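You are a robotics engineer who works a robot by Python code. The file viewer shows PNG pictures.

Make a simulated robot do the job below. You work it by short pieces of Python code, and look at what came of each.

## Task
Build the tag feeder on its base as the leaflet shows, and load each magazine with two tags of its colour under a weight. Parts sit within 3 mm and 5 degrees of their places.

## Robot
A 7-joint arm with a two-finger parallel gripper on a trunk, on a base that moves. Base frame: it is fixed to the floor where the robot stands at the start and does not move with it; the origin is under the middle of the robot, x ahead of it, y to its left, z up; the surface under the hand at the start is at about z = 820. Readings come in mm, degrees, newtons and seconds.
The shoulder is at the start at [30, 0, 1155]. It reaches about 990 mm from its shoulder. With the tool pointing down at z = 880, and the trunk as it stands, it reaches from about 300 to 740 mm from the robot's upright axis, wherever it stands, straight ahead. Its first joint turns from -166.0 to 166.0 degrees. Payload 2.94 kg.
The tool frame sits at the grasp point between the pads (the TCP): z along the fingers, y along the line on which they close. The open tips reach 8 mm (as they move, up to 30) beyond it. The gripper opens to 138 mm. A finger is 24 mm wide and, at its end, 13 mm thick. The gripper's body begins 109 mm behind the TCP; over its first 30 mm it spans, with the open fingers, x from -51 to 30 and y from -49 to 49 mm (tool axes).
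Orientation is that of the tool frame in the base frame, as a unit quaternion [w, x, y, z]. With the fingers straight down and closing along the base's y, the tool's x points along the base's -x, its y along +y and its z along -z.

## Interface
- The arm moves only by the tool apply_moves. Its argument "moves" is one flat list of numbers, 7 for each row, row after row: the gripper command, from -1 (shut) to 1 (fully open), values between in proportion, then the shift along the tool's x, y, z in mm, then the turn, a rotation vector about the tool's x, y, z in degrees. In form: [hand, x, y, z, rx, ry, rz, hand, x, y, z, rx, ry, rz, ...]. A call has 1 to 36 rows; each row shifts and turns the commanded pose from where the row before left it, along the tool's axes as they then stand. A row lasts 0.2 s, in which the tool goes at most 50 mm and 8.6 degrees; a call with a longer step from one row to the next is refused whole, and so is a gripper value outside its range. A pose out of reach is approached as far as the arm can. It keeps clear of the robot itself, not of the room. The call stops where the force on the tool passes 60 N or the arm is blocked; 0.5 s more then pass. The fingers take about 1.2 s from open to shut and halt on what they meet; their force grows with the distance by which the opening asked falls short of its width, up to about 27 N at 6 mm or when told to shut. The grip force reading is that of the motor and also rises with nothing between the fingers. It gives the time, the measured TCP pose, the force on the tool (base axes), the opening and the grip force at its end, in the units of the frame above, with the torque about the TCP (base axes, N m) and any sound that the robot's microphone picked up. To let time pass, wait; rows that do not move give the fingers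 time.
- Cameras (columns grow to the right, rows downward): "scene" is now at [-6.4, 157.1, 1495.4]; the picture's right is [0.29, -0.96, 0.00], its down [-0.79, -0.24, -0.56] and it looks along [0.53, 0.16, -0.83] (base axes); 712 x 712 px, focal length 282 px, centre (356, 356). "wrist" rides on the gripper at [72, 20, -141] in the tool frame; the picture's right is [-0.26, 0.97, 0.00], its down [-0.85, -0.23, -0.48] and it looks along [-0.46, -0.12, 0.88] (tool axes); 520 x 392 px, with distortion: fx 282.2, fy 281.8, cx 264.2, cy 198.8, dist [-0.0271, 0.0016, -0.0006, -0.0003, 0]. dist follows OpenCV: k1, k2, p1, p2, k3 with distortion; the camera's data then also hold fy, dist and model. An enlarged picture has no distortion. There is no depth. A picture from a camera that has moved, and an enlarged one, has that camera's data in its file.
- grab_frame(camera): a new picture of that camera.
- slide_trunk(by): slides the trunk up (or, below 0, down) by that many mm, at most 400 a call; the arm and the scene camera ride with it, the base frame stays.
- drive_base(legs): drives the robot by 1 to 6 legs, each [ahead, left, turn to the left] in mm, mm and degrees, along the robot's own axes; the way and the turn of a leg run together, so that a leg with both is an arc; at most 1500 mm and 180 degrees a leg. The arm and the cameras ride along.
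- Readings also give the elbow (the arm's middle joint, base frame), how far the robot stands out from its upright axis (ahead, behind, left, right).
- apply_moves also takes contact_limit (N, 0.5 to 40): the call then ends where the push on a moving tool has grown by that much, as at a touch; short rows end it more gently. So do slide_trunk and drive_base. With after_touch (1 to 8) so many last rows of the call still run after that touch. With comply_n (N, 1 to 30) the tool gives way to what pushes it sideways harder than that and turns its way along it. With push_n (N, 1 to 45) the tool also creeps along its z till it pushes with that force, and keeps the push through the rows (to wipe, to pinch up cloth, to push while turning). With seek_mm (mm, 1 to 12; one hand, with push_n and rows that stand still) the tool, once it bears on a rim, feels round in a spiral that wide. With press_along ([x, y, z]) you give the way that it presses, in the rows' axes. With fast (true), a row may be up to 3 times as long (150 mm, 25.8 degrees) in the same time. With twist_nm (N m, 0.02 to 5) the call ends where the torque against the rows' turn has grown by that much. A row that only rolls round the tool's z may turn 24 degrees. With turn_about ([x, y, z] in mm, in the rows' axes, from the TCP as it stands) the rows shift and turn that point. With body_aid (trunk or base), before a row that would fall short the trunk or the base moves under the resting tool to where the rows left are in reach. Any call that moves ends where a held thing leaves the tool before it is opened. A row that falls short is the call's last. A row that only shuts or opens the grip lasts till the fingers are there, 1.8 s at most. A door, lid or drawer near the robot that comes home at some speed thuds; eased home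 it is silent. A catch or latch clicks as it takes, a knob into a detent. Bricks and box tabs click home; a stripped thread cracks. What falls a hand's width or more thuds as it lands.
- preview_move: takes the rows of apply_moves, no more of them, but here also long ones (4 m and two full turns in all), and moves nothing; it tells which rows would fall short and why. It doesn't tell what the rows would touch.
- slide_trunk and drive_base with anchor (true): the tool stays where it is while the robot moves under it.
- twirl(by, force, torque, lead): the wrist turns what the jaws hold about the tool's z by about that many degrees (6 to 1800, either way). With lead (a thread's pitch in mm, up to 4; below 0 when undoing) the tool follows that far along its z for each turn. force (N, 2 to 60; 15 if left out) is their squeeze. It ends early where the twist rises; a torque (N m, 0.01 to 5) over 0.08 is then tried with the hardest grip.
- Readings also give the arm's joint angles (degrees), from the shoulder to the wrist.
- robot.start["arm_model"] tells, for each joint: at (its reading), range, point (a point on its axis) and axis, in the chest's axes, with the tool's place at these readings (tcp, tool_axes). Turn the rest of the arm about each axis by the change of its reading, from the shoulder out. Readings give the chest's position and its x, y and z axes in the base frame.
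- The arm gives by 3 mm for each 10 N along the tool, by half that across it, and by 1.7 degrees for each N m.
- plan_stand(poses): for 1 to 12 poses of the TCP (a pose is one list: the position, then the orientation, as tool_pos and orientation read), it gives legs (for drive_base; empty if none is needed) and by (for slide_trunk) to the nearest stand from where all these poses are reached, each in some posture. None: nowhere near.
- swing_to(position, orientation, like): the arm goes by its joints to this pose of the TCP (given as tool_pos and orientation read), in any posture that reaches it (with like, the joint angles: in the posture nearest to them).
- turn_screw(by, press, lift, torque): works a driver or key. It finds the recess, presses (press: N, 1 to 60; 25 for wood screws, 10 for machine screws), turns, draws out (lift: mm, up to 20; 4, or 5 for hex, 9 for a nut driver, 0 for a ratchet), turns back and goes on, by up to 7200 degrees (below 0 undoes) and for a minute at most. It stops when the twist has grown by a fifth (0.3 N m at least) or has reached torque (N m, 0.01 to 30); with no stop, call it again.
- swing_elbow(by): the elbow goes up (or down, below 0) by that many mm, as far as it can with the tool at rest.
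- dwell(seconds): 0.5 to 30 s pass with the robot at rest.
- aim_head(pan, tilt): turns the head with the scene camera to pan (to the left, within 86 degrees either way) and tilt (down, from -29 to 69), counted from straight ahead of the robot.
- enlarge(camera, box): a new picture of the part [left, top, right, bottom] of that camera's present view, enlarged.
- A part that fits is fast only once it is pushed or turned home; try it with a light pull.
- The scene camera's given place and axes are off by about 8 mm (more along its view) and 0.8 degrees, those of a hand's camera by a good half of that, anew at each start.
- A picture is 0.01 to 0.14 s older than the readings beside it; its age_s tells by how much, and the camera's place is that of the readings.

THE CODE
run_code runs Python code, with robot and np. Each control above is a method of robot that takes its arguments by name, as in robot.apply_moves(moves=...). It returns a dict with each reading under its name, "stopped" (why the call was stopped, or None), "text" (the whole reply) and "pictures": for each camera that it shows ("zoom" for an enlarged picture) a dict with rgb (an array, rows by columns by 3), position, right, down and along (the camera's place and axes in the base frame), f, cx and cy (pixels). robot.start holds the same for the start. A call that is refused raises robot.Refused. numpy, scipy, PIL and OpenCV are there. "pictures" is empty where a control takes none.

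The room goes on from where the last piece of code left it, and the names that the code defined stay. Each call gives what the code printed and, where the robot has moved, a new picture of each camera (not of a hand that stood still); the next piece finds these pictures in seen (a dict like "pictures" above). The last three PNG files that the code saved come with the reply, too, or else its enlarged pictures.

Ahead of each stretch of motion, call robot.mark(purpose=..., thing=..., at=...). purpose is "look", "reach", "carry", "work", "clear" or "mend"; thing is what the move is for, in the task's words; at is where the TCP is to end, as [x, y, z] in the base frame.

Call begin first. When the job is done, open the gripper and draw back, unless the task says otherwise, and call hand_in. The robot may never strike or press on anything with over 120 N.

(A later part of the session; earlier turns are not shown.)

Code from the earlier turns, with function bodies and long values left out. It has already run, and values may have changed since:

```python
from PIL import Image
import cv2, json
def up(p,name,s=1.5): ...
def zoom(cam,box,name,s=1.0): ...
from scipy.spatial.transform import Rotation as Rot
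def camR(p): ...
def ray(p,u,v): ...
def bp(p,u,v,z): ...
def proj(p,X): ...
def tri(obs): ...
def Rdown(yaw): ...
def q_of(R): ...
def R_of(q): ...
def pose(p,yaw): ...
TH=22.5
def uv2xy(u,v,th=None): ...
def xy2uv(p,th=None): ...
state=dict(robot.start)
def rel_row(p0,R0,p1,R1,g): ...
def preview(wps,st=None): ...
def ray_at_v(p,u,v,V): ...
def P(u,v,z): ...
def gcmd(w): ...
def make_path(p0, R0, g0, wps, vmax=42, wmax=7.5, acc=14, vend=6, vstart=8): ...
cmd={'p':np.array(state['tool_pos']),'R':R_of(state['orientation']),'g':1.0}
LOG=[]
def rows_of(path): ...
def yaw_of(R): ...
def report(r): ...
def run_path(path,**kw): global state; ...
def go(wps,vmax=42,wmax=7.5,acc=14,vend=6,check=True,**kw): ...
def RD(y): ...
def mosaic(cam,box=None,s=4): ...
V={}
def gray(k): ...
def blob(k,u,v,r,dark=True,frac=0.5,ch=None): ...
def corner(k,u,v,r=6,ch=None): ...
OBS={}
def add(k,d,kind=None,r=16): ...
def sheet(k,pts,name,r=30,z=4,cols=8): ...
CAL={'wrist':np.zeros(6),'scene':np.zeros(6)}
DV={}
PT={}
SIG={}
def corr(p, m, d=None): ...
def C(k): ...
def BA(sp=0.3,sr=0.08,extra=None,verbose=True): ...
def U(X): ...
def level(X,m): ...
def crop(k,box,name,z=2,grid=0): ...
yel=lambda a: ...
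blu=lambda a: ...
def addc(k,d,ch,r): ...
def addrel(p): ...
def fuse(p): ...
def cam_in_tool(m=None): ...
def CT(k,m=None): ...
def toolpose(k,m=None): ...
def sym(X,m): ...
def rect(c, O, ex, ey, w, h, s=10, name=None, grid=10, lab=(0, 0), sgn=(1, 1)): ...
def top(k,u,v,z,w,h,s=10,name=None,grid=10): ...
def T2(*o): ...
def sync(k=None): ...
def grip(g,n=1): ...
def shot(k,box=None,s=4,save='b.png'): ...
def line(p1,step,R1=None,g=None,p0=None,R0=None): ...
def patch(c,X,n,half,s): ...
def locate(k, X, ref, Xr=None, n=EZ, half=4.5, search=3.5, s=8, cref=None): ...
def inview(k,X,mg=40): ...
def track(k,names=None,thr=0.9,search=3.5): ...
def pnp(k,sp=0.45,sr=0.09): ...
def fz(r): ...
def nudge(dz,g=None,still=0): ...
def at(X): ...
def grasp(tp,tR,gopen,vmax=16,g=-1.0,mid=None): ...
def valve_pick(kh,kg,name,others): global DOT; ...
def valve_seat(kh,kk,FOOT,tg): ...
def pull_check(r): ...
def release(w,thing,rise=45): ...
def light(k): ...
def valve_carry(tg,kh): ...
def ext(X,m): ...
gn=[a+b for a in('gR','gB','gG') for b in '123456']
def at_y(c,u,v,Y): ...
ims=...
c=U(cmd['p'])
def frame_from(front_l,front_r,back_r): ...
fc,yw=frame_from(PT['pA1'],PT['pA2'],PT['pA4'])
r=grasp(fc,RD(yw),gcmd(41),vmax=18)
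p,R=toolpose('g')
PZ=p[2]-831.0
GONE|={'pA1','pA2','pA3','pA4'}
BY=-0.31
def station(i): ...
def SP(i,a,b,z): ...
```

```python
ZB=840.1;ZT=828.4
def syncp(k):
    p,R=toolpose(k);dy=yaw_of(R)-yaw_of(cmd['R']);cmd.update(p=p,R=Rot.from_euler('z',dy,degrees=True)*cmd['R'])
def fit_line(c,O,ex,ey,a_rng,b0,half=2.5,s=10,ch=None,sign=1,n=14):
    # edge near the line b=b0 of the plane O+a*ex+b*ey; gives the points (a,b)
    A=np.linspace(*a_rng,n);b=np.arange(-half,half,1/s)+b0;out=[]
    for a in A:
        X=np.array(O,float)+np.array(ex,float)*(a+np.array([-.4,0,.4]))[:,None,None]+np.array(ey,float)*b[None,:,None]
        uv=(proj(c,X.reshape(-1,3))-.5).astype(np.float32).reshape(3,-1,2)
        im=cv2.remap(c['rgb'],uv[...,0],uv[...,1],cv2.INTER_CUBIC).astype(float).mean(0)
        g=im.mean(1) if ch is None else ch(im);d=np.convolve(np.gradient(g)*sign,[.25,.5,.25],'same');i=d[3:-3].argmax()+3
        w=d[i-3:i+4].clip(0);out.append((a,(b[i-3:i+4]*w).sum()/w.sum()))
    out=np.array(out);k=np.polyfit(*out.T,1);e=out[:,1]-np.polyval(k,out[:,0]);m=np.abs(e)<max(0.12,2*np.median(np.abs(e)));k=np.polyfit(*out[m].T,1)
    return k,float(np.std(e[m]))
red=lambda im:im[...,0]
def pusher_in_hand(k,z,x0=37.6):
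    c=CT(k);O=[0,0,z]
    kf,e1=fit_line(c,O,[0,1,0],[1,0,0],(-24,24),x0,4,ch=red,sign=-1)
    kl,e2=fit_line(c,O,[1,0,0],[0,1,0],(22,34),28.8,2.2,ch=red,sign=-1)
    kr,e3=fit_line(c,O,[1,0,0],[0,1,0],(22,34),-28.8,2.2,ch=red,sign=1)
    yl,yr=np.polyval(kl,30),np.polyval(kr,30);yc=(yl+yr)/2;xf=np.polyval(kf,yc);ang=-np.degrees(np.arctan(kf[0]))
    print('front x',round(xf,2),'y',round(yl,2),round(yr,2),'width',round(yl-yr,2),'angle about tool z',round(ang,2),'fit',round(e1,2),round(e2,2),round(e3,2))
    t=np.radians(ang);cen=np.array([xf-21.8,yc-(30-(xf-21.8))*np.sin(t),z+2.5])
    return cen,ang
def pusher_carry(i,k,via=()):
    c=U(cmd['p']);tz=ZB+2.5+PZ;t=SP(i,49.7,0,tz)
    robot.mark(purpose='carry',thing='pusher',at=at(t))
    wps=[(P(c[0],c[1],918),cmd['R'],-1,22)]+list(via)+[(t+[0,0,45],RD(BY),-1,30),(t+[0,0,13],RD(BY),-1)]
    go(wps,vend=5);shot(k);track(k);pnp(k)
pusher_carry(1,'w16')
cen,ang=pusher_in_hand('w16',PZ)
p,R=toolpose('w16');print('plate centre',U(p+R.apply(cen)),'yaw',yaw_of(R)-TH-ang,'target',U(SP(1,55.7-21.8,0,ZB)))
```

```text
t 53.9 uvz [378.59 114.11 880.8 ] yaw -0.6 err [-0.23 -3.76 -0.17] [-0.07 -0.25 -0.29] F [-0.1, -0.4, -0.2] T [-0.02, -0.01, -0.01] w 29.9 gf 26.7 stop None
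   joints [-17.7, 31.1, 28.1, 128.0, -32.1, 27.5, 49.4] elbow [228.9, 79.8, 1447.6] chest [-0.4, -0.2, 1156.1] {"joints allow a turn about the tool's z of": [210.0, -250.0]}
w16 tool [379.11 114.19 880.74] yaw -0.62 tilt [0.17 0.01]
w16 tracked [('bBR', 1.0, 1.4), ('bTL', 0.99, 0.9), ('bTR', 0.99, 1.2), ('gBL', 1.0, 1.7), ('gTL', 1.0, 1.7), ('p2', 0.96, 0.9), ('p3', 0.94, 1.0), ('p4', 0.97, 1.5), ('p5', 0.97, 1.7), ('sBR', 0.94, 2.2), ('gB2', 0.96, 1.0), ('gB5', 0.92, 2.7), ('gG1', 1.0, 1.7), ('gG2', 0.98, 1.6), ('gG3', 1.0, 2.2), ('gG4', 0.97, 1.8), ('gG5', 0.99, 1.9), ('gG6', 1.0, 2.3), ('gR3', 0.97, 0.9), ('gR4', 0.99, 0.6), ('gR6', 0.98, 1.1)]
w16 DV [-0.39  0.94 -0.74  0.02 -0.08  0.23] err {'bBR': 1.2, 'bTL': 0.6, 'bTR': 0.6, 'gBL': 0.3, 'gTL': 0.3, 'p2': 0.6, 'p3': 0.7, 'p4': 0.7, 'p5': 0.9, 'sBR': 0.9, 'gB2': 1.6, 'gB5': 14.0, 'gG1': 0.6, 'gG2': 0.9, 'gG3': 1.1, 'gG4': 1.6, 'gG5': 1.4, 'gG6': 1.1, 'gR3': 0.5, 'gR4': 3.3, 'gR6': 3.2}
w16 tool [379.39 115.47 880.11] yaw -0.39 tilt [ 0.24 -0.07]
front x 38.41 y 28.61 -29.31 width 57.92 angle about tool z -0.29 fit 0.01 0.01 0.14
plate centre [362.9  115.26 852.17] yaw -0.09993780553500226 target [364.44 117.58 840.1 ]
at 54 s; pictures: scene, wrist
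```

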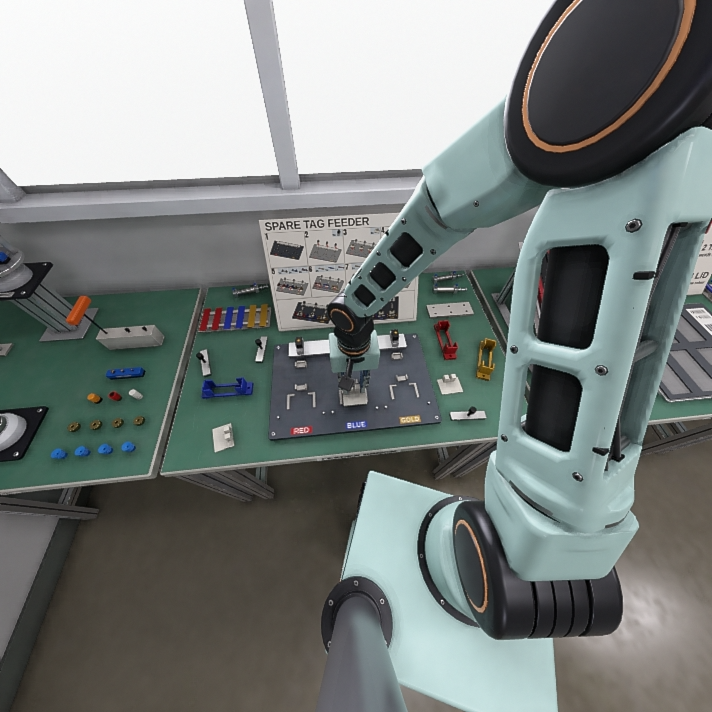

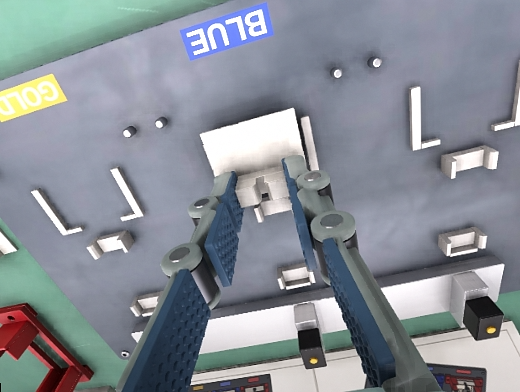

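View /workdir/runs/start0/b.png

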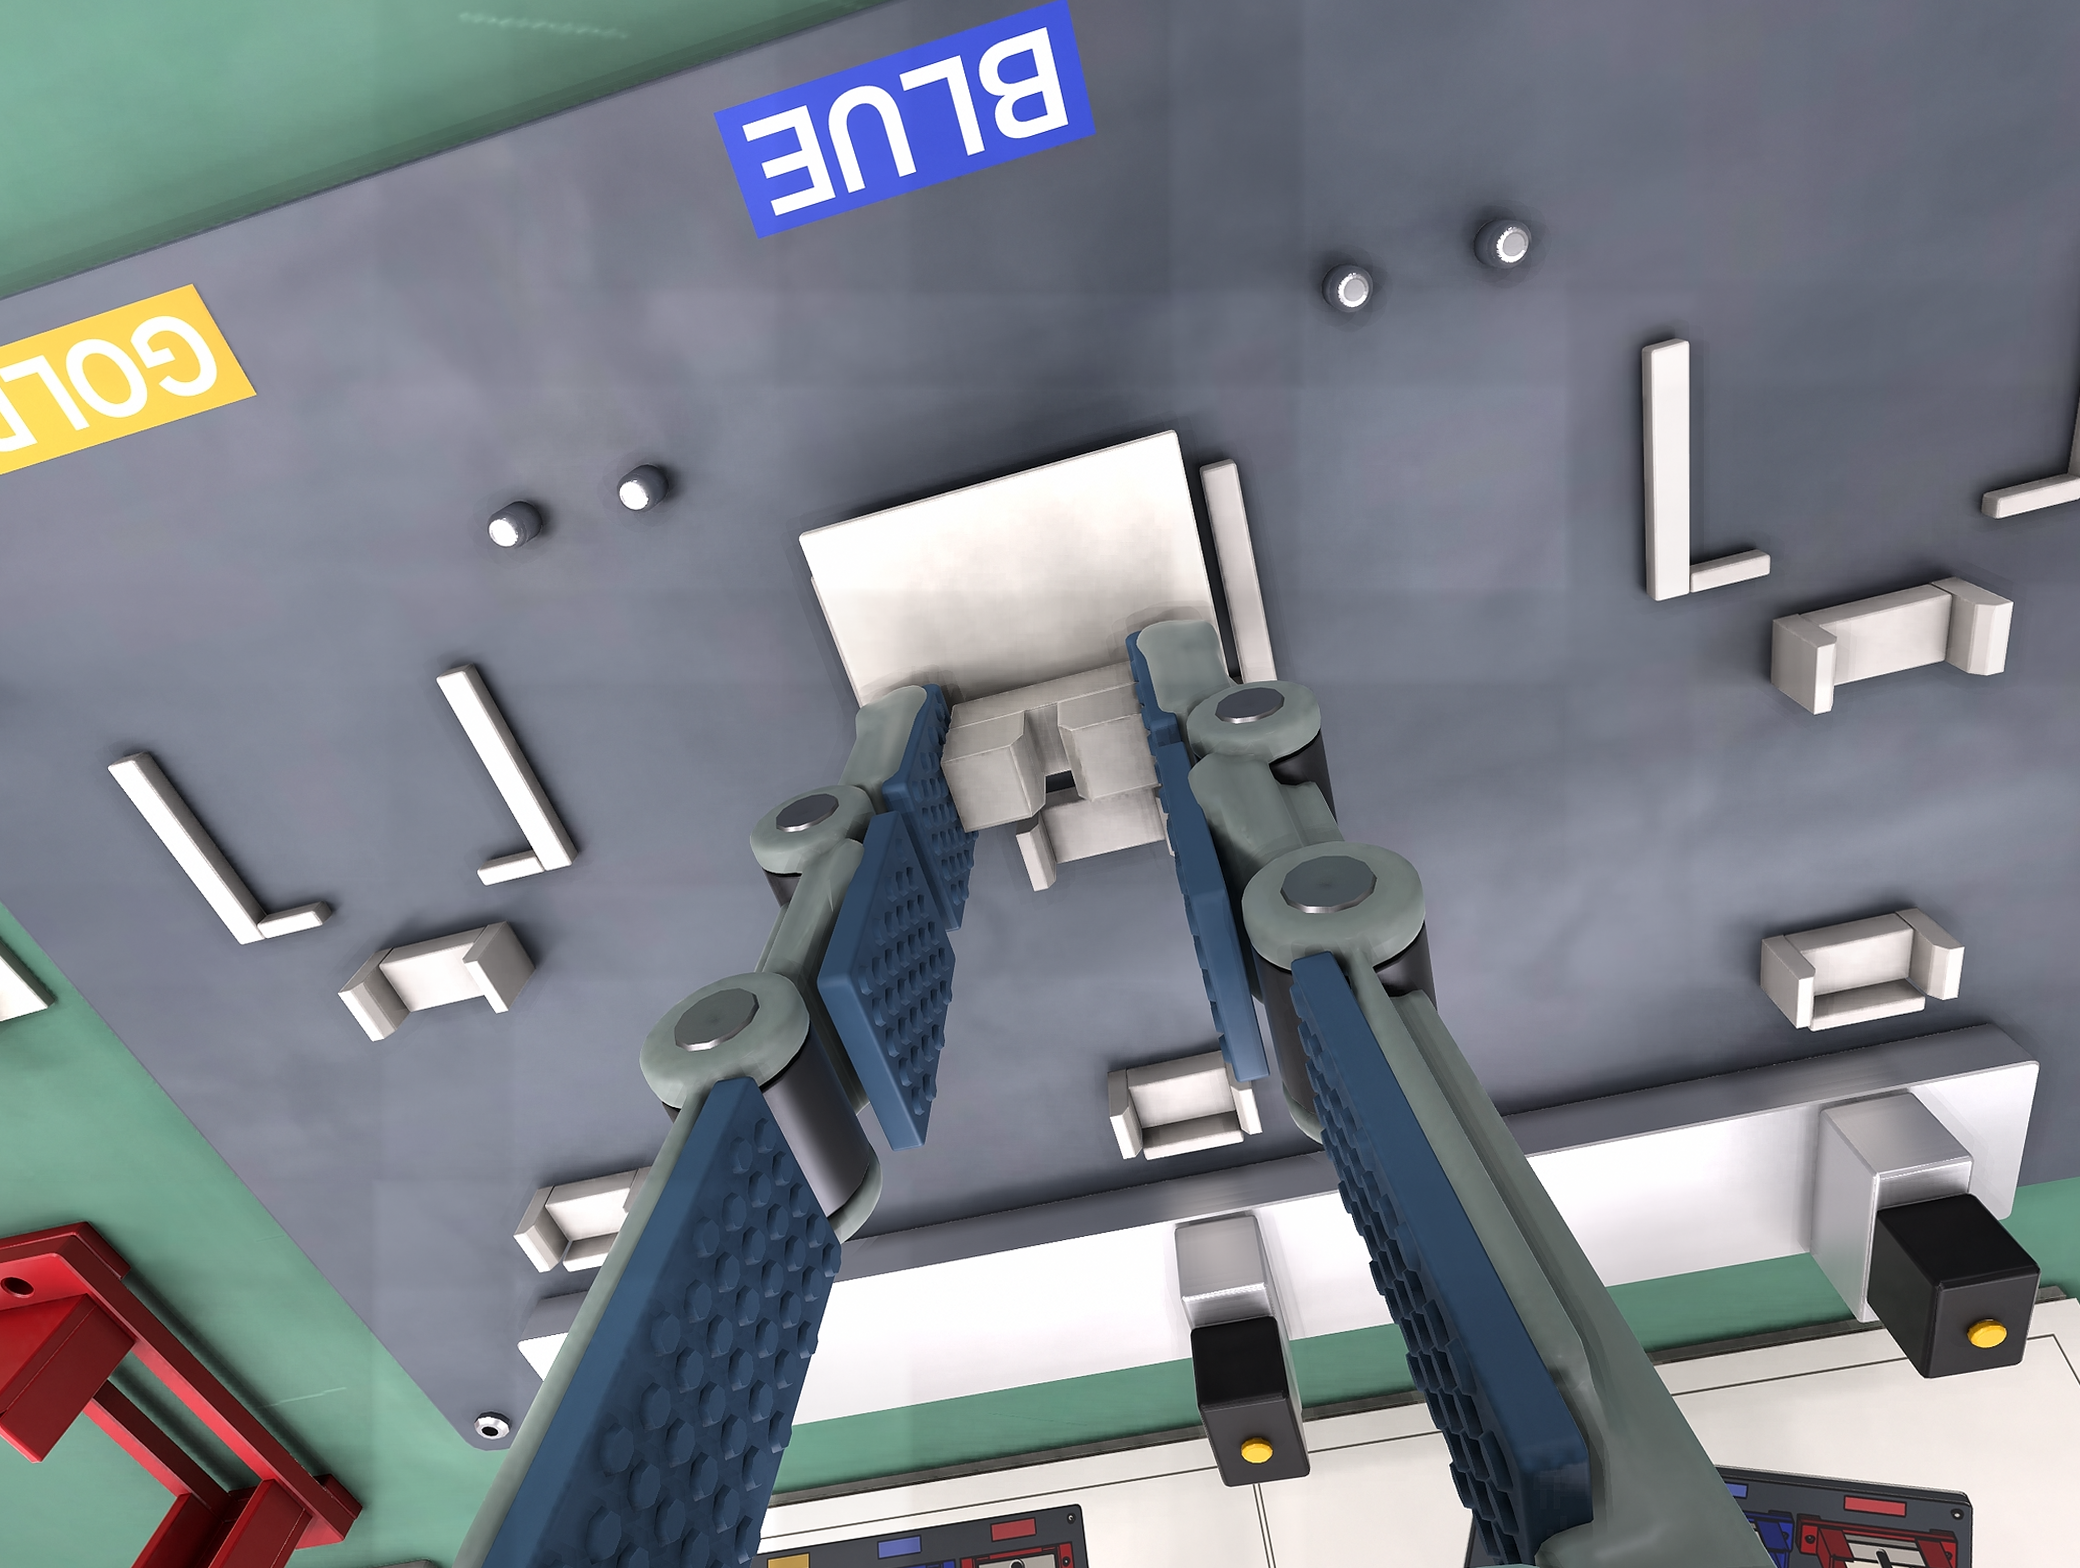

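```python
OBS.pop(('w16','gB5'),None)
for n in gn: SIG[('s0',n)]=2.5;SIG[n]=0.8
sd=BA(sp=0.5,sr=0.1,extra=ext,verbose=False);print(cam_in_tool()[0],DV['w16'])
def loc(i,X):
    d=Rdown(TH+BY).inv().apply(np.array(X)-station(i));return np.array([-d[0],d[1],-d[2]])
for n in gn: print(n,loc('RBG'.index(n[1]),PT[n]),end=' ')
ZB=np.mean([PT[n][2] for n in('bTL','bTR','gTL','gBL')]);print('\nZB',ZB)
def pusher_seat(i,kh,kk):
    cen,ang=pusher_in_hand(kh,PZ);syncp(kh);p,R=toolpose(kh);tgt=SP(i,55.7-21.8,0,ZB)
    dy=BY-(yaw_of(R)-TH-ang);dy=dy if abs(dy)>0.25 else 0;Rz=Rot.from_euler('z',dy,degrees=True)
    seat=tgt-(Rz*R).apply(cen);print('shift',U(seat-p),'turn',dy)
    run_path(line(seat+[0,0,7.5],3.0,R1=Rz*cmd['R'])+line(seat+[0,0,5.5],3,p0=seat+[0,0,7.5],R0=Rz*cmd['R']))
    shot(kk,[0,0,520,190],save=None);track(kk);pnp(kk)
    p,R=toolpose(kk);e=tgt-(p+R.apply(cen));print('left to go',U(e),'yaw',yaw_of(R)-TH-ang-BY)
    if np.hypot(*e[:2])>1.5: return None
    syncp(kk);q=cmd['p']+e
    a=np.r_[q[:2],cmd['p'][2]-1.0]
    r=run_path(line(a,2)+line(q-[0,0,4],2,p0=a),contact_limit=3)
    shot(kk+'s',[0,0,520,290],save='b.png');track(kk+'s');pnp(kk+'s')
    cen,ang=pusher_in_hand(kk+'s',PZ);p,R=toolpose(kk+'s');print('plate centre',loc(i,p+R.apply(cen))-[33.9,0,ZB],'yaw',yaw_of(R)-TH-ang-BY)
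    return r
r=pusher_seat(1,'w16','w17')
```

```text
[  72.47   20.17 -140.94] [-0.28  0.73 -0.44  0.05 -0.04  0.21]
gR1 [ 19.1   28.97 843.26] gR2 [ 20.15  35.31 842.42] gR3 [ 19.46 -35.22 843.59] gR4 [ 19.99 -29.81 843.9 ] gR5 [ 60.2   35.37 842.7 ] gR6 [ 59.74 -34.93 844.19] gB1 [ 19.55  29.81 843.67] gB2 [ 20.03  35.08 843.74] gB3 [ 19.76 -34.38 844.28] gB4 [ 20.04 -29.23 843.55] gB5 [ 59.81  35.07 843.34] gB6 [ 60.1  -34.27 843.43] gG1 [ 19.68  30.19 844.47] gG2 [ 19.94  35.3  843.77] gG3 [ 19.76 -34.08 844.29] gG4 [ 19.78 -29.35 843.8 ] gG5 [ 59.4   34.09 844.66] gG6 [ 59.71 -34.47 844.51] 
ZB 840.3705496953781
front x 38.36 y 28.55 -29.38 width 57.93 angle about tool z -0.34 fit 0.01 0.01 0.14
shift [  1.57   2.25 -12.06] turn 0
t 54.8 uvz [381.17 117.47 872.3 ] yaw -0.35 err [ 0.27  0.01 -1.5 ] [ 0.02 -0.11  0.05] F [0.4, 0.6, -0.5] T [0.03, -0.02, 0.01] w 29.9 gf 27.0 stop None
   joints [-18.9, 32.2, 27.2, 127.4, -32.9, 26.9, 50.1] elbow [232.2, 85.5, 1444.5] chest [-0.3, -0.2, 1156.1] {"joints allow a turn about the tool's z of": [210.0, -250.0]}
w17 tool [381.01 117.75 873.41] yaw -0.37 tilt [0.15 0.09]
w17 tracked [('bBR', 1.0, 0.6), ('bTL', 1.0, 0.6), ('bTR', 1.0, 0.5), ('gBL', 1.0, 0.4), ('gTL', 1.0, 0.4), ('p2', 0.99, 0.7), ('p3', 0.99, 0.7), ('p4', 1.0, 0.5), ('p5', 1.0, 0.5), ('gB2', 0.99, 0.6), ('gB3', 0.97, 0.7), ('gG1', 1.0, 0.5), ('gG2', 1.0, 0.5), ('gR3', 1.0, 0.8), ('gR4', 1.0, 0.8), ('gR6', 1.0, 0.8)]
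w17 DV [ 0.12  0.53  0.34  0.   -0.03 -0.01] err {'bBR': 0.7, 'bTL': 0.1, 'bTR': 0.2, 'gBL': 0.3, 'gTL': 0.3, 'p2': 0.0, 'p3': 0.2, 'p4': 0.3, 'p5': 0.3, 'gB2': 0.1, 'gB3': 1.0, 'gG1': 0.1, 'gG2': 0.4, 'gR3': 0.1, 'gR4': 0.2, 'gR6': 0.1}
w17 tool [381.39 118.17 873.79] yaw -0.38 tilt [0.2  0.02]
left to go [-0.47 -0.61 -5.49] yaw 0.26964388112173837
t 55.8 uvz [380.95 118.   872.4 ] yaw -0.35 err [-0.14  0.42  8.1 ] [ 0.16 -0.2   0.03] F [0.0, -0.7, 0.7] T [-0.01, 0.05, -0.01] w 29.9 gf 26.9 stop stopped in row 2: the force on the tool changed by as much as was asked; the commanded pose now lies on the row's line, as far along as the tool got
   joints [-18.9, 32.3, 27.1, 127.5, -33.0, 26.7, 50.1] elbow [232.2, 85.5, 1444.5] chest [-0.3, -0.2, 1156.1] {"joints allow a turn about the tool's z of": [210.0, -250.0], 'stopped in row 2': "the force on the tool changed by as much as was asked; the commanded pose now lies on the row's line, as far along as the tool got"}
w17s tool [381.58 117.32 872.14] yaw -0.42 tilt [0.19 0.13]
w17s tracked [('bBR', 1.0, 0.5), ('bTL', 1.0, 0.5), ('bTR', 1.0, 0.6), ('gBL', 1.0, 0.9), ('gTL', 1.0, 0.9), ('p2', 1.0, 0.4), ('p3', 0.99, 0.3), ('p4', 1.0, 0.5), ('p5', 1.0, 0.6), ('gB2', 0.99, 0.2), ('gB3', 0.99, 0.2), ('gG1', 1.0, 0.8), ('gG2', 1.0, 0.8), ('gG3', 1.0, 1.2), ('gG4', 1.0, 1.2), ('gG5', 1.0, 0.8), ('gG6', 1.0, 1.2), ('gR3', 1.0, 0.4), ('gR4', 1.0, 0.4), ('gR6', 1.0, 0.4)]
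w17s DV [-0.36 -0.09  0.82 -0.06 -0.01  0.05] err {'bBR': 0.8, 'bTL': 0.6, 'bTR': 0.5, 'gBL': 0.1, 'gTL': 0.2, 'p2': 0.3, 'p3': 0.1, 'p4': 0.4, 'p5': 0.3, 'gB2': 0.1, 'gB3': 1.2, 'gG1': 0.1, 'gG2': 0.4, 'gG3': 0.1, 'gG4': 0.3, 'gG5': 0.4, 'gG6': 0.0, 'gR3': 0.1, 'gR4': 0.1, 'gR6': 0.3}
w17s tool [381.2  117.29 872.97] yaw -0.37 tilt [ 0.21 -0.01]
front x 38.36 y 28.53 -29.1 width 57.63 angle about tool z -0.33 fit 0.01 0.01 0.01
plate centre [ 0.29 -0.15  4.67] yaw 0.27016950448954524
at 56 s; pictures: scene, wrist
```

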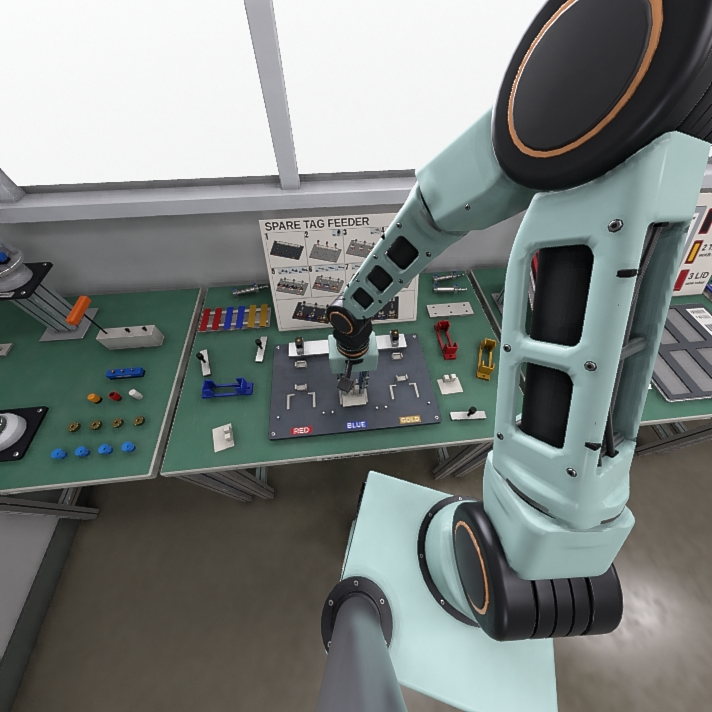

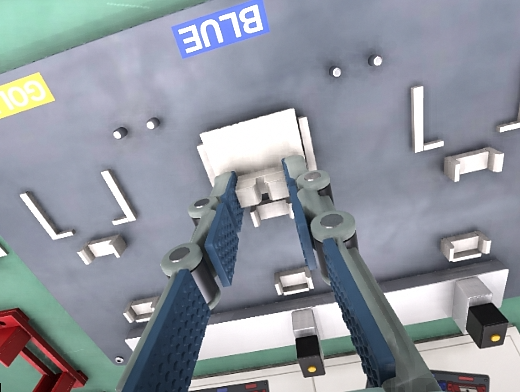

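```python
def topS(k,i,a,b,z,w,h,s=10,grid=5):
    Rb=Rdown(TH+BY);return rect(C(k),SP(i,a,b,z),Rb.apply([0,-1,0]),Rb.apply([1,0,0]),w,h,s,None,grid,(b,a),(-1,-1))
V['s17']=mosaic('scene',[295,345,414,464],6)
track('s17');pnp('s17',0.6,0.1)
Image.fromarray(np.vstack([topS('w17s',1,38,0,844,45,28,14),topS('s17',1,38,0,844,45,28,14)])).save('z1.png')
print(LOG[-1]['text'])
```

```text
s17 tracked [('bBL', 0.99, 0.3), ('bBR', 0.99, 0.4), ('bTL', 0.99, 0.2), ('bTR', 0.98, 0.1), ('gBL', 1.0, 0.4), ('gTL', 1.0, 0.3), ('p2', 0.99, 0.2), ('p3', 0.99, 0.2), ('p4', 0.99, 0.2), ('p5', 1.0, 0.2), ('rBR', 1.0, 0.2), ('rTR', 1.0, 0.4), ('gB2', 0.99, 0.5), ('gB3', 0.98, 0.2), ('gB6', 0.94, 3.1), ('gG1', 0.99, 0.3), ('gG2', 0.99, 0.4), ('gG5', 1.0, 0.9), ('gR3', 0.99, 0.4), ('gR4', 0.99, 0.6), ('gR6', 1.0, 0.6)]
s17 DV [-0.1  -0.02  0.06  0.03 -0.   -0.08] err {'bBL': 1.0, 'bBR': 0.9, 'bTL': 0.8, 'bTR': 0.3, 'gBL': 0.7, 'gTL': 0.7, 'p2': 0.1, 'p3': 0.1, 'p4': 0.5, 'p5': 0.5, 'rBR': 0.2, 'rTR': 0.9, 'gB2': 0.9, 'gB3': 0.2, 'gB6': 6.6, 'gG1': 0.4, 'gG2': 0.8, 'gG5': 1.6, 'gR3': 0.9, 'gR4': 0.9, 'gR6': 0.8}
time_s: 55.8
tool_pos: [306.8, 254.8, 872.4]
orientation: [0.002, -0.192, 0.981, 0.001]
ft_force: [0.0, -0.7, 0.7]
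torque: [-0.01, 0.05, -0.01]
width: 29.9
grip_force: 26.9
joint angles: [-18.9, 32.3, 27.1, 127.5, -33.0, 26.7, 50.1]
elbow: [232.2, 85.5, 1444.5]
joints allow a turn about the tool's z of: [210.0, -250.0]
trunk travel left (down, up): [-376.0, 78.0]
robot x, y, heading: [1.0, 1.1, -0.1]
stands out: [360.0, 283.0, 310.0, 283.0]
chest position: [-0.3, -0.2, 1156.1]
chest axes: [[1.0, 0.0, 0.0], [0.0, 1.0, 0.0], [0.0, 0.0, 1.0]]
head pan, tilt: [16.7, 56.1]
stopped in row 2: the force on the tool changed by as much as was asked; the commanded pose now lies on the row's line, as far along as the tool got
at 56 s; pictures: z1.png
```

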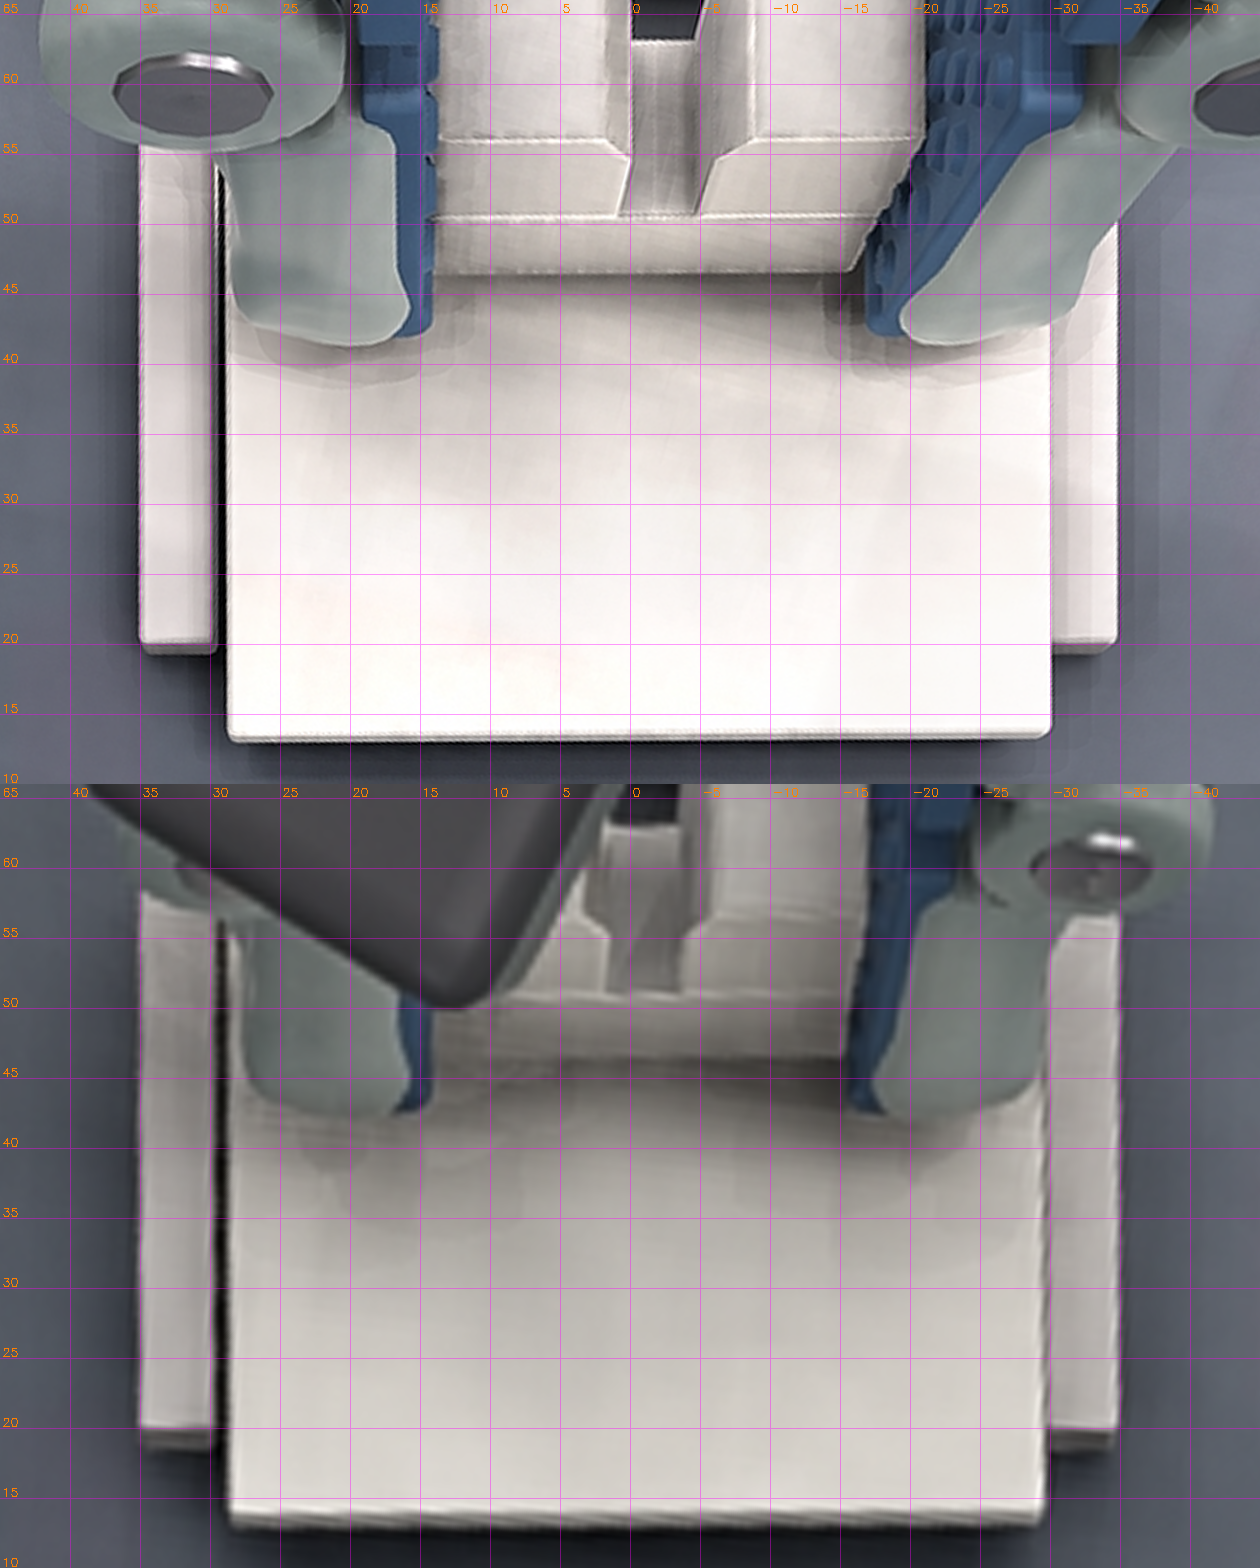

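View /workdir/runs/start0/z1.png

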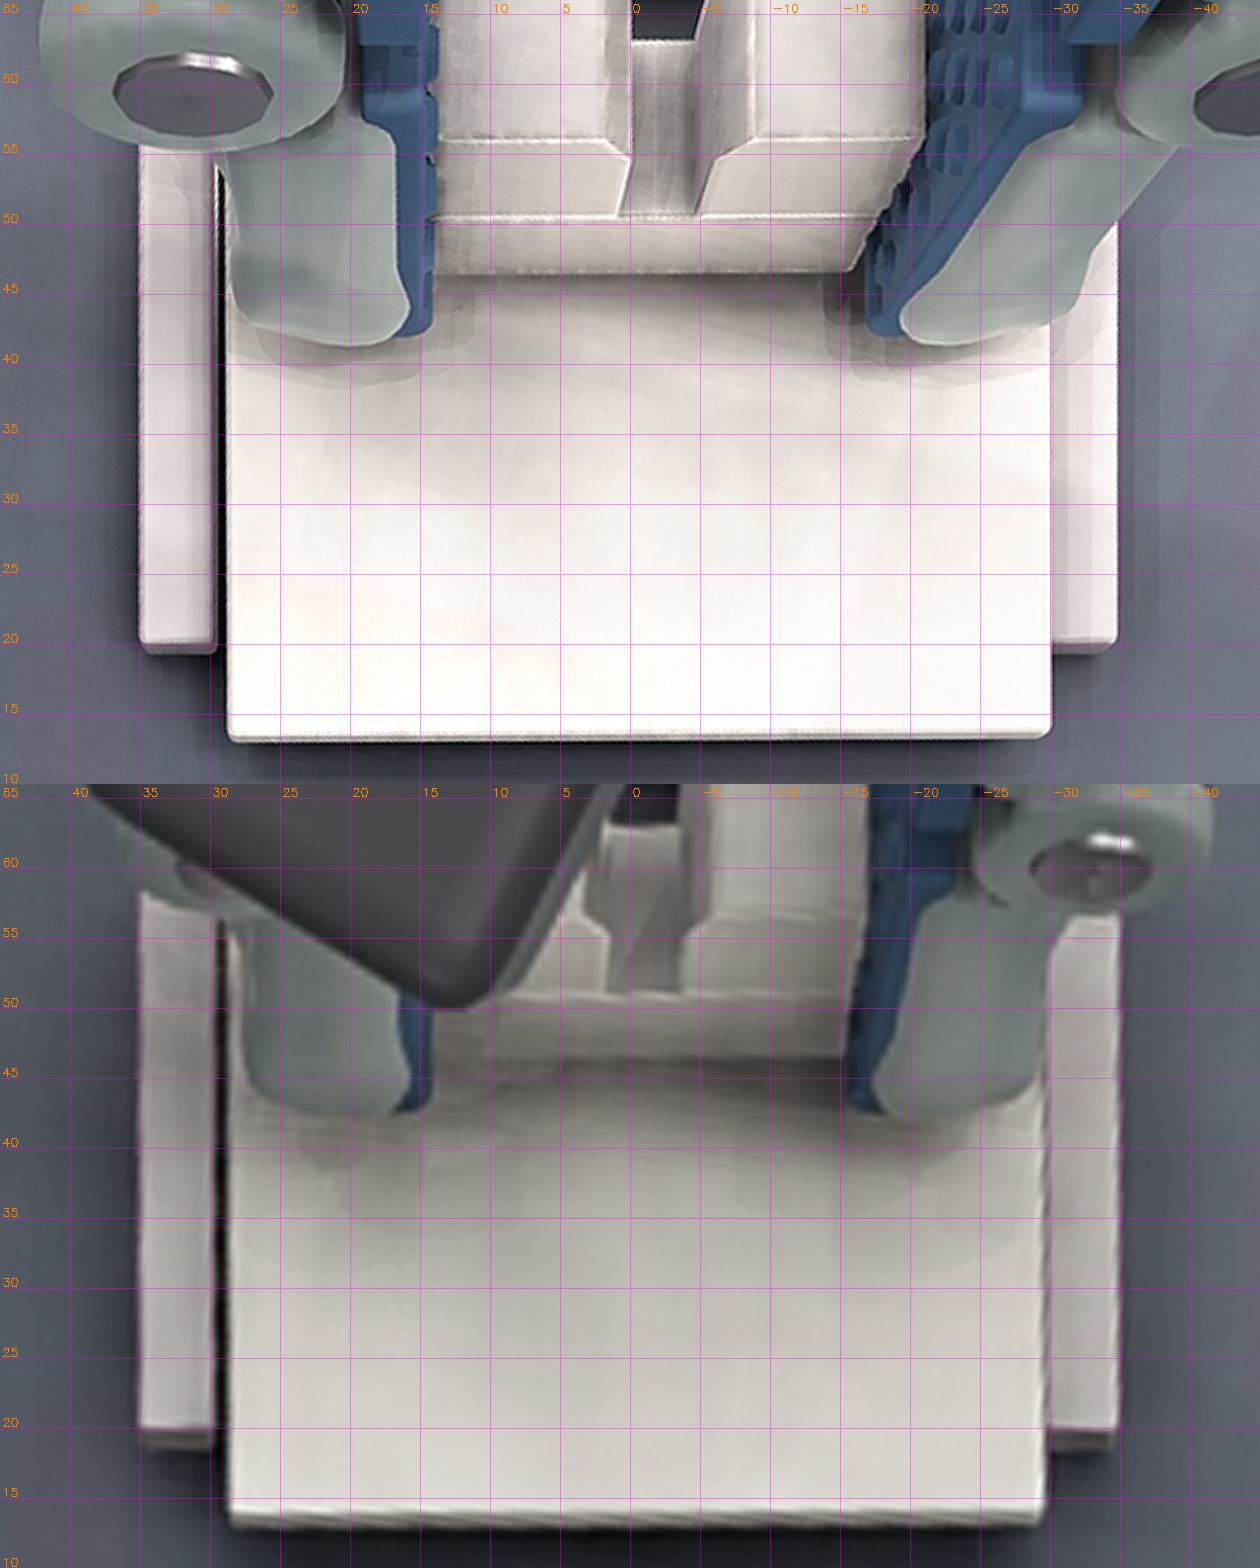

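```python
def dS(a,b,z=0): return Rdown(TH+BY).apply([-a,b,0])+[0,0,z]
syncp('w17s')
a=cmd['p']+dS(-0.9,0.55,0)
r=run_path([(a,cmd['R'],-1)]+line(a-[0,0,9],2,p0=a),contact_limit=4)
def pusher_check(i,k):
    shot(k,[0,0,520,190],save=None);track(k);pnp(k)
    cen,ang=pusher_in_hand(k,PZ);p,R=toolpose(k);print('plate centre',loc(i,p+R.apply(cen))-[33.9,0,ZB],'yaw',yaw_of(R)-TH-ang-BY)
    Image.fromarray(topS(k,i,35,0,843.5,45,25,12)).save('z1.png')
pusher_check(1,'w18')
```

```text
t 57.4 uvz [380.33 116.74 868.7 ] yaw -0.35 err [ 0.44 -1.02  4.73] [-0.13  0.09  0.01] F [0.3, 0.7, 0.3] T [0.0, 0.04, -0.05] w 29.9 gf 27.0 stop stopped in row 6: the force on the tool changed by as much as was asked; the commanded pose now lies on the row's line, as far along as the tool got
   joints [-19.4, 32.7, 26.5, 127.6, -33.4, 26.1, 50.6] elbow [232.3, 89.0, 1442.1] chest [-0.3, -0.2, 1156.1] {"joints allow a turn about the tool's z of": [210.0, -250.0], 'stopped in row 6': "the force on the tool changed by as much as was asked; the commanded pose now lies on the row's line, as far along as the tool got"}
w18 tool [380.32 117.12 869.5 ] yaw -0.36 tilt [0.15 0.07]
w18 tracked [('bBR', 1.0, 0.4), ('bTL', 1.0, 0.1), ('bTR', 1.0, 0.2), ('gBL', 1.0, 0.5), ('gTL', 1.0, 0.5), ('p2', 1.0, 0.1), ('p3', 1.0, 0.0), ('p4', 0.99, 0.3), ('p5', 1.0, 0.4), ('gB2', 0.99, 0.1), ('gB3', 0.99, 0.4), ('gG1', 1.0, 0.4), ('gG2', 1.0, 0.4), ('gR3', 1.0, 0.1), ('gR4', 1.0, 0.1), ('gR6', 1.0, 0.1)]
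w18 DV [ 0.02  0.14 -0.42  0.01 -0.   -0.02] err {'bBR': 0.9, 'bTL': 0.5, 'bTR': 0.4, 'gBL': 0.0, 'gTL': 0.3, 'p2': 0.3, 'p3': 0.1, 'p4': 0.4, 'p5': 0.6, 'gB2': 0.3, 'gB3': 1.0, 'gG1': 0.1, 'gG2': 0.4, 'gR3': 0.1, 'gR4': 0.1, 'gR6': 0.2}
w18 tool [380.4  117.22 869.09] yaw -0.38 tilt [0.17 0.01]
front x 38.17 y 28.46 -29.07 width 57.53 angle about tool z -0.31 fit 0.19 0.01 0.02
plate centre [-0.36 -0.24  0.8 ] yaw 0.24335477318785953
at 57 s; pictures: scene, wrist, z1.png
```

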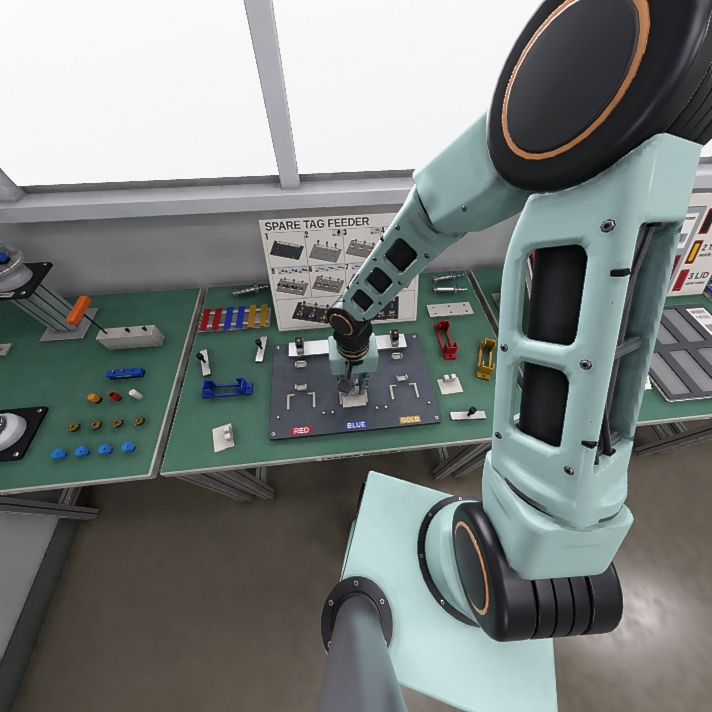

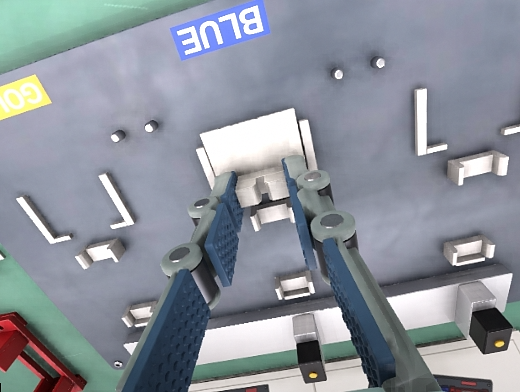

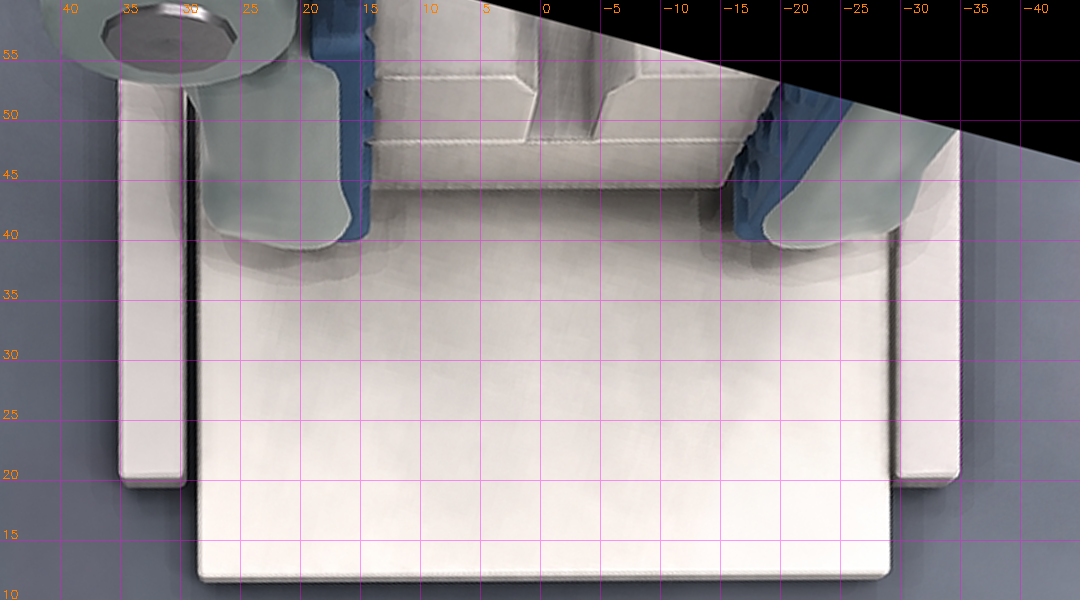

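```python
def release(w,thing,rise=45):
    robot.mark(purpose='clear',thing=thing,at=at(np.array(state['tool_pos'])+[0,0,rise]))
    grip(gcmd(w));light('tmp');syncp('tmp')
def pusher_find(k,fc,yw):
    for it in range(2):
        R=RD(yw);X=R.apply([1,0,0]);Y=R.apply([0,1,0]);O=np.r_[fc[:2],831.0];h=3.5 if it==0 else 1.5
        kf,e1=fit_line(C(k),O,Y,X,(-24,24),37.8,h,ch=red,sign=-1)
        kl,e2=fit_line(C(k),O,X,Y,(18,34),28.8,h,ch=red,sign=-1)
        kr,e3=fit_line(C(k),O,X,Y,(18,34),-28.8,h,ch=red,sign=1)
        yl,yr=np.polyval(kl,30),np.polyval(kr,30);yc=(yl+yr)/2;xf=np.polyval(kf,yc);ang=-np.degrees(np.arctan(kf[0]))
        yw=yw-ang;fc=O+X*xf+Y*(yc+7.8*np.sin(np.radians(ang)))-RD(yw).apply([37.8,0,0])
    print('fork',U(fc),'yaw',round(yw,2),'width',round(yl-yr,2),'fit',round(e1,2),round(e2,2),round(e3,2));assert 56.8<yl-yr<58.8
    return fc,yw
def yawto(y): return Rot.from_euler('z',y+TH-yaw_of(cmd['R']),degrees=True)*cmd['R']
def pusher_pick(k,fc,yw,zhi=905):
    global PZ
    c=U(cmd['p']);f=U(fc)
    robot.mark(purpose='reach',thing='pusher',at=at(P(f[0],f[1],856)))
    go([(P(c[0],c[1],zhi+5),cmd['R'],gcmd(44),22),(P(f[0],f[1],zhi+5),RD(yw),gcmd(44),22),(P(f[0],f[1],882),RD(yw),gcmd(44))])
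    shot(k);track(k);pnp(k)
    fc,yw=pusher_find(k,fc,yw);syncp(k);fc[2]=856
    r=grasp(fc,yawto(yw),gcmd(41),vmax=18);assert 27<r['width']<32
    light('g');p,R=toolpose('g');PZ=p[2]-831.0;print('plate top below TCP',PZ);syncp('g')
GONE|={'gB5','gB6'}
release(42,'pusher')
pusher_pick('w19',P(394.1,-141.6,831),1.9)
```

```text
t 58.0 uvz [380.23 116.78 868.6 ] yaw -0.35 err [-0.1  0.  -0.1] [0. 0. 0.] F [0.6, 0.6, 0.4] T [-0.03, -0.01, -0.04] w 41.8 gf 0.2 stop None
   joints [-19.4, 32.7, 26.5, 127.6, -33.4, 26.1, 50.6] elbow [232.3, 89.0, 1442.1] chest [-0.3, -0.2, 1156.1] {'mean force': [0.1, 0.07, 0.44], "joints allow a turn about the tool's z of": [210.0, -250.0]}
tmp tool [380.23 117.09 869.44] yaw -0.36
t 60.4 uvz [ 394.17 -141.19  879.2 ] yaw 2.21 err [-0.09  0.41 -2.8 ] [0.   0.   0.31] F [0.0, -0.1, 0.5] T [0.01, -0.02, 0.03] w 44.1 gf 0.0 stop None
   joints [21.4, 32.5, 28.2, 125.1, -31.2, 29.2, 6.1] elbow [241.0, -64.9, 1443.2] chest [-0.4, -0.2, 1156.4] {"joints allow a turn about the tool's z of": [250.0, -210.0]}
w19 tool [ 393.19 -140.62  879.82] yaw 2.16 tilt [-0.05  0.04]
w19 tracked [('lfR', 0.91, 1.4), ('gG3', 0.96, 1.6), ('gG4', 0.98, 0.5), ('gG6', 0.98, 1.8)]
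w19 DV [ 0.09  0.17  1.09  0.06 -0.03 -0.08] err {'lfR': 0.5, 'gG3': 5.0, 'gG4': 3.4, 'gG6': 4.7}
w19 tool [ 393.45 -140.48  880.97] yaw 2.08 tilt [0.02 0.1 ]
fork [ 393.68 -141.98  831.  ] yaw 2.05 width 57.76 fit 0.02 0.01 0.01
t 62.1 uvz [ 395.78 -142.29  856.1 ] yaw 2.21 err [2.05 0.51 0.1 ] [ 0.02 -0.11  0.16] F [-0.7, 0.3, 0.7] T [-0.02, -0.02, 0.0] w 30.1 gf 26.8 stop None
   joints [18.9, 35.8, 24.9, 124.7, -33.8, 26.1, 8.1] elbow [256.2, -62.4, 1428.8] chest [-0.3, -0.2, 1156.4] {"joints allow a turn about the tool's z of": [250.0, -210.0]}
g tool [ 395.32 -142.36  856.69] yaw 2.14
plate top below TCP 25.685476107854583
at 62 s; pictures: scene, wrist
```

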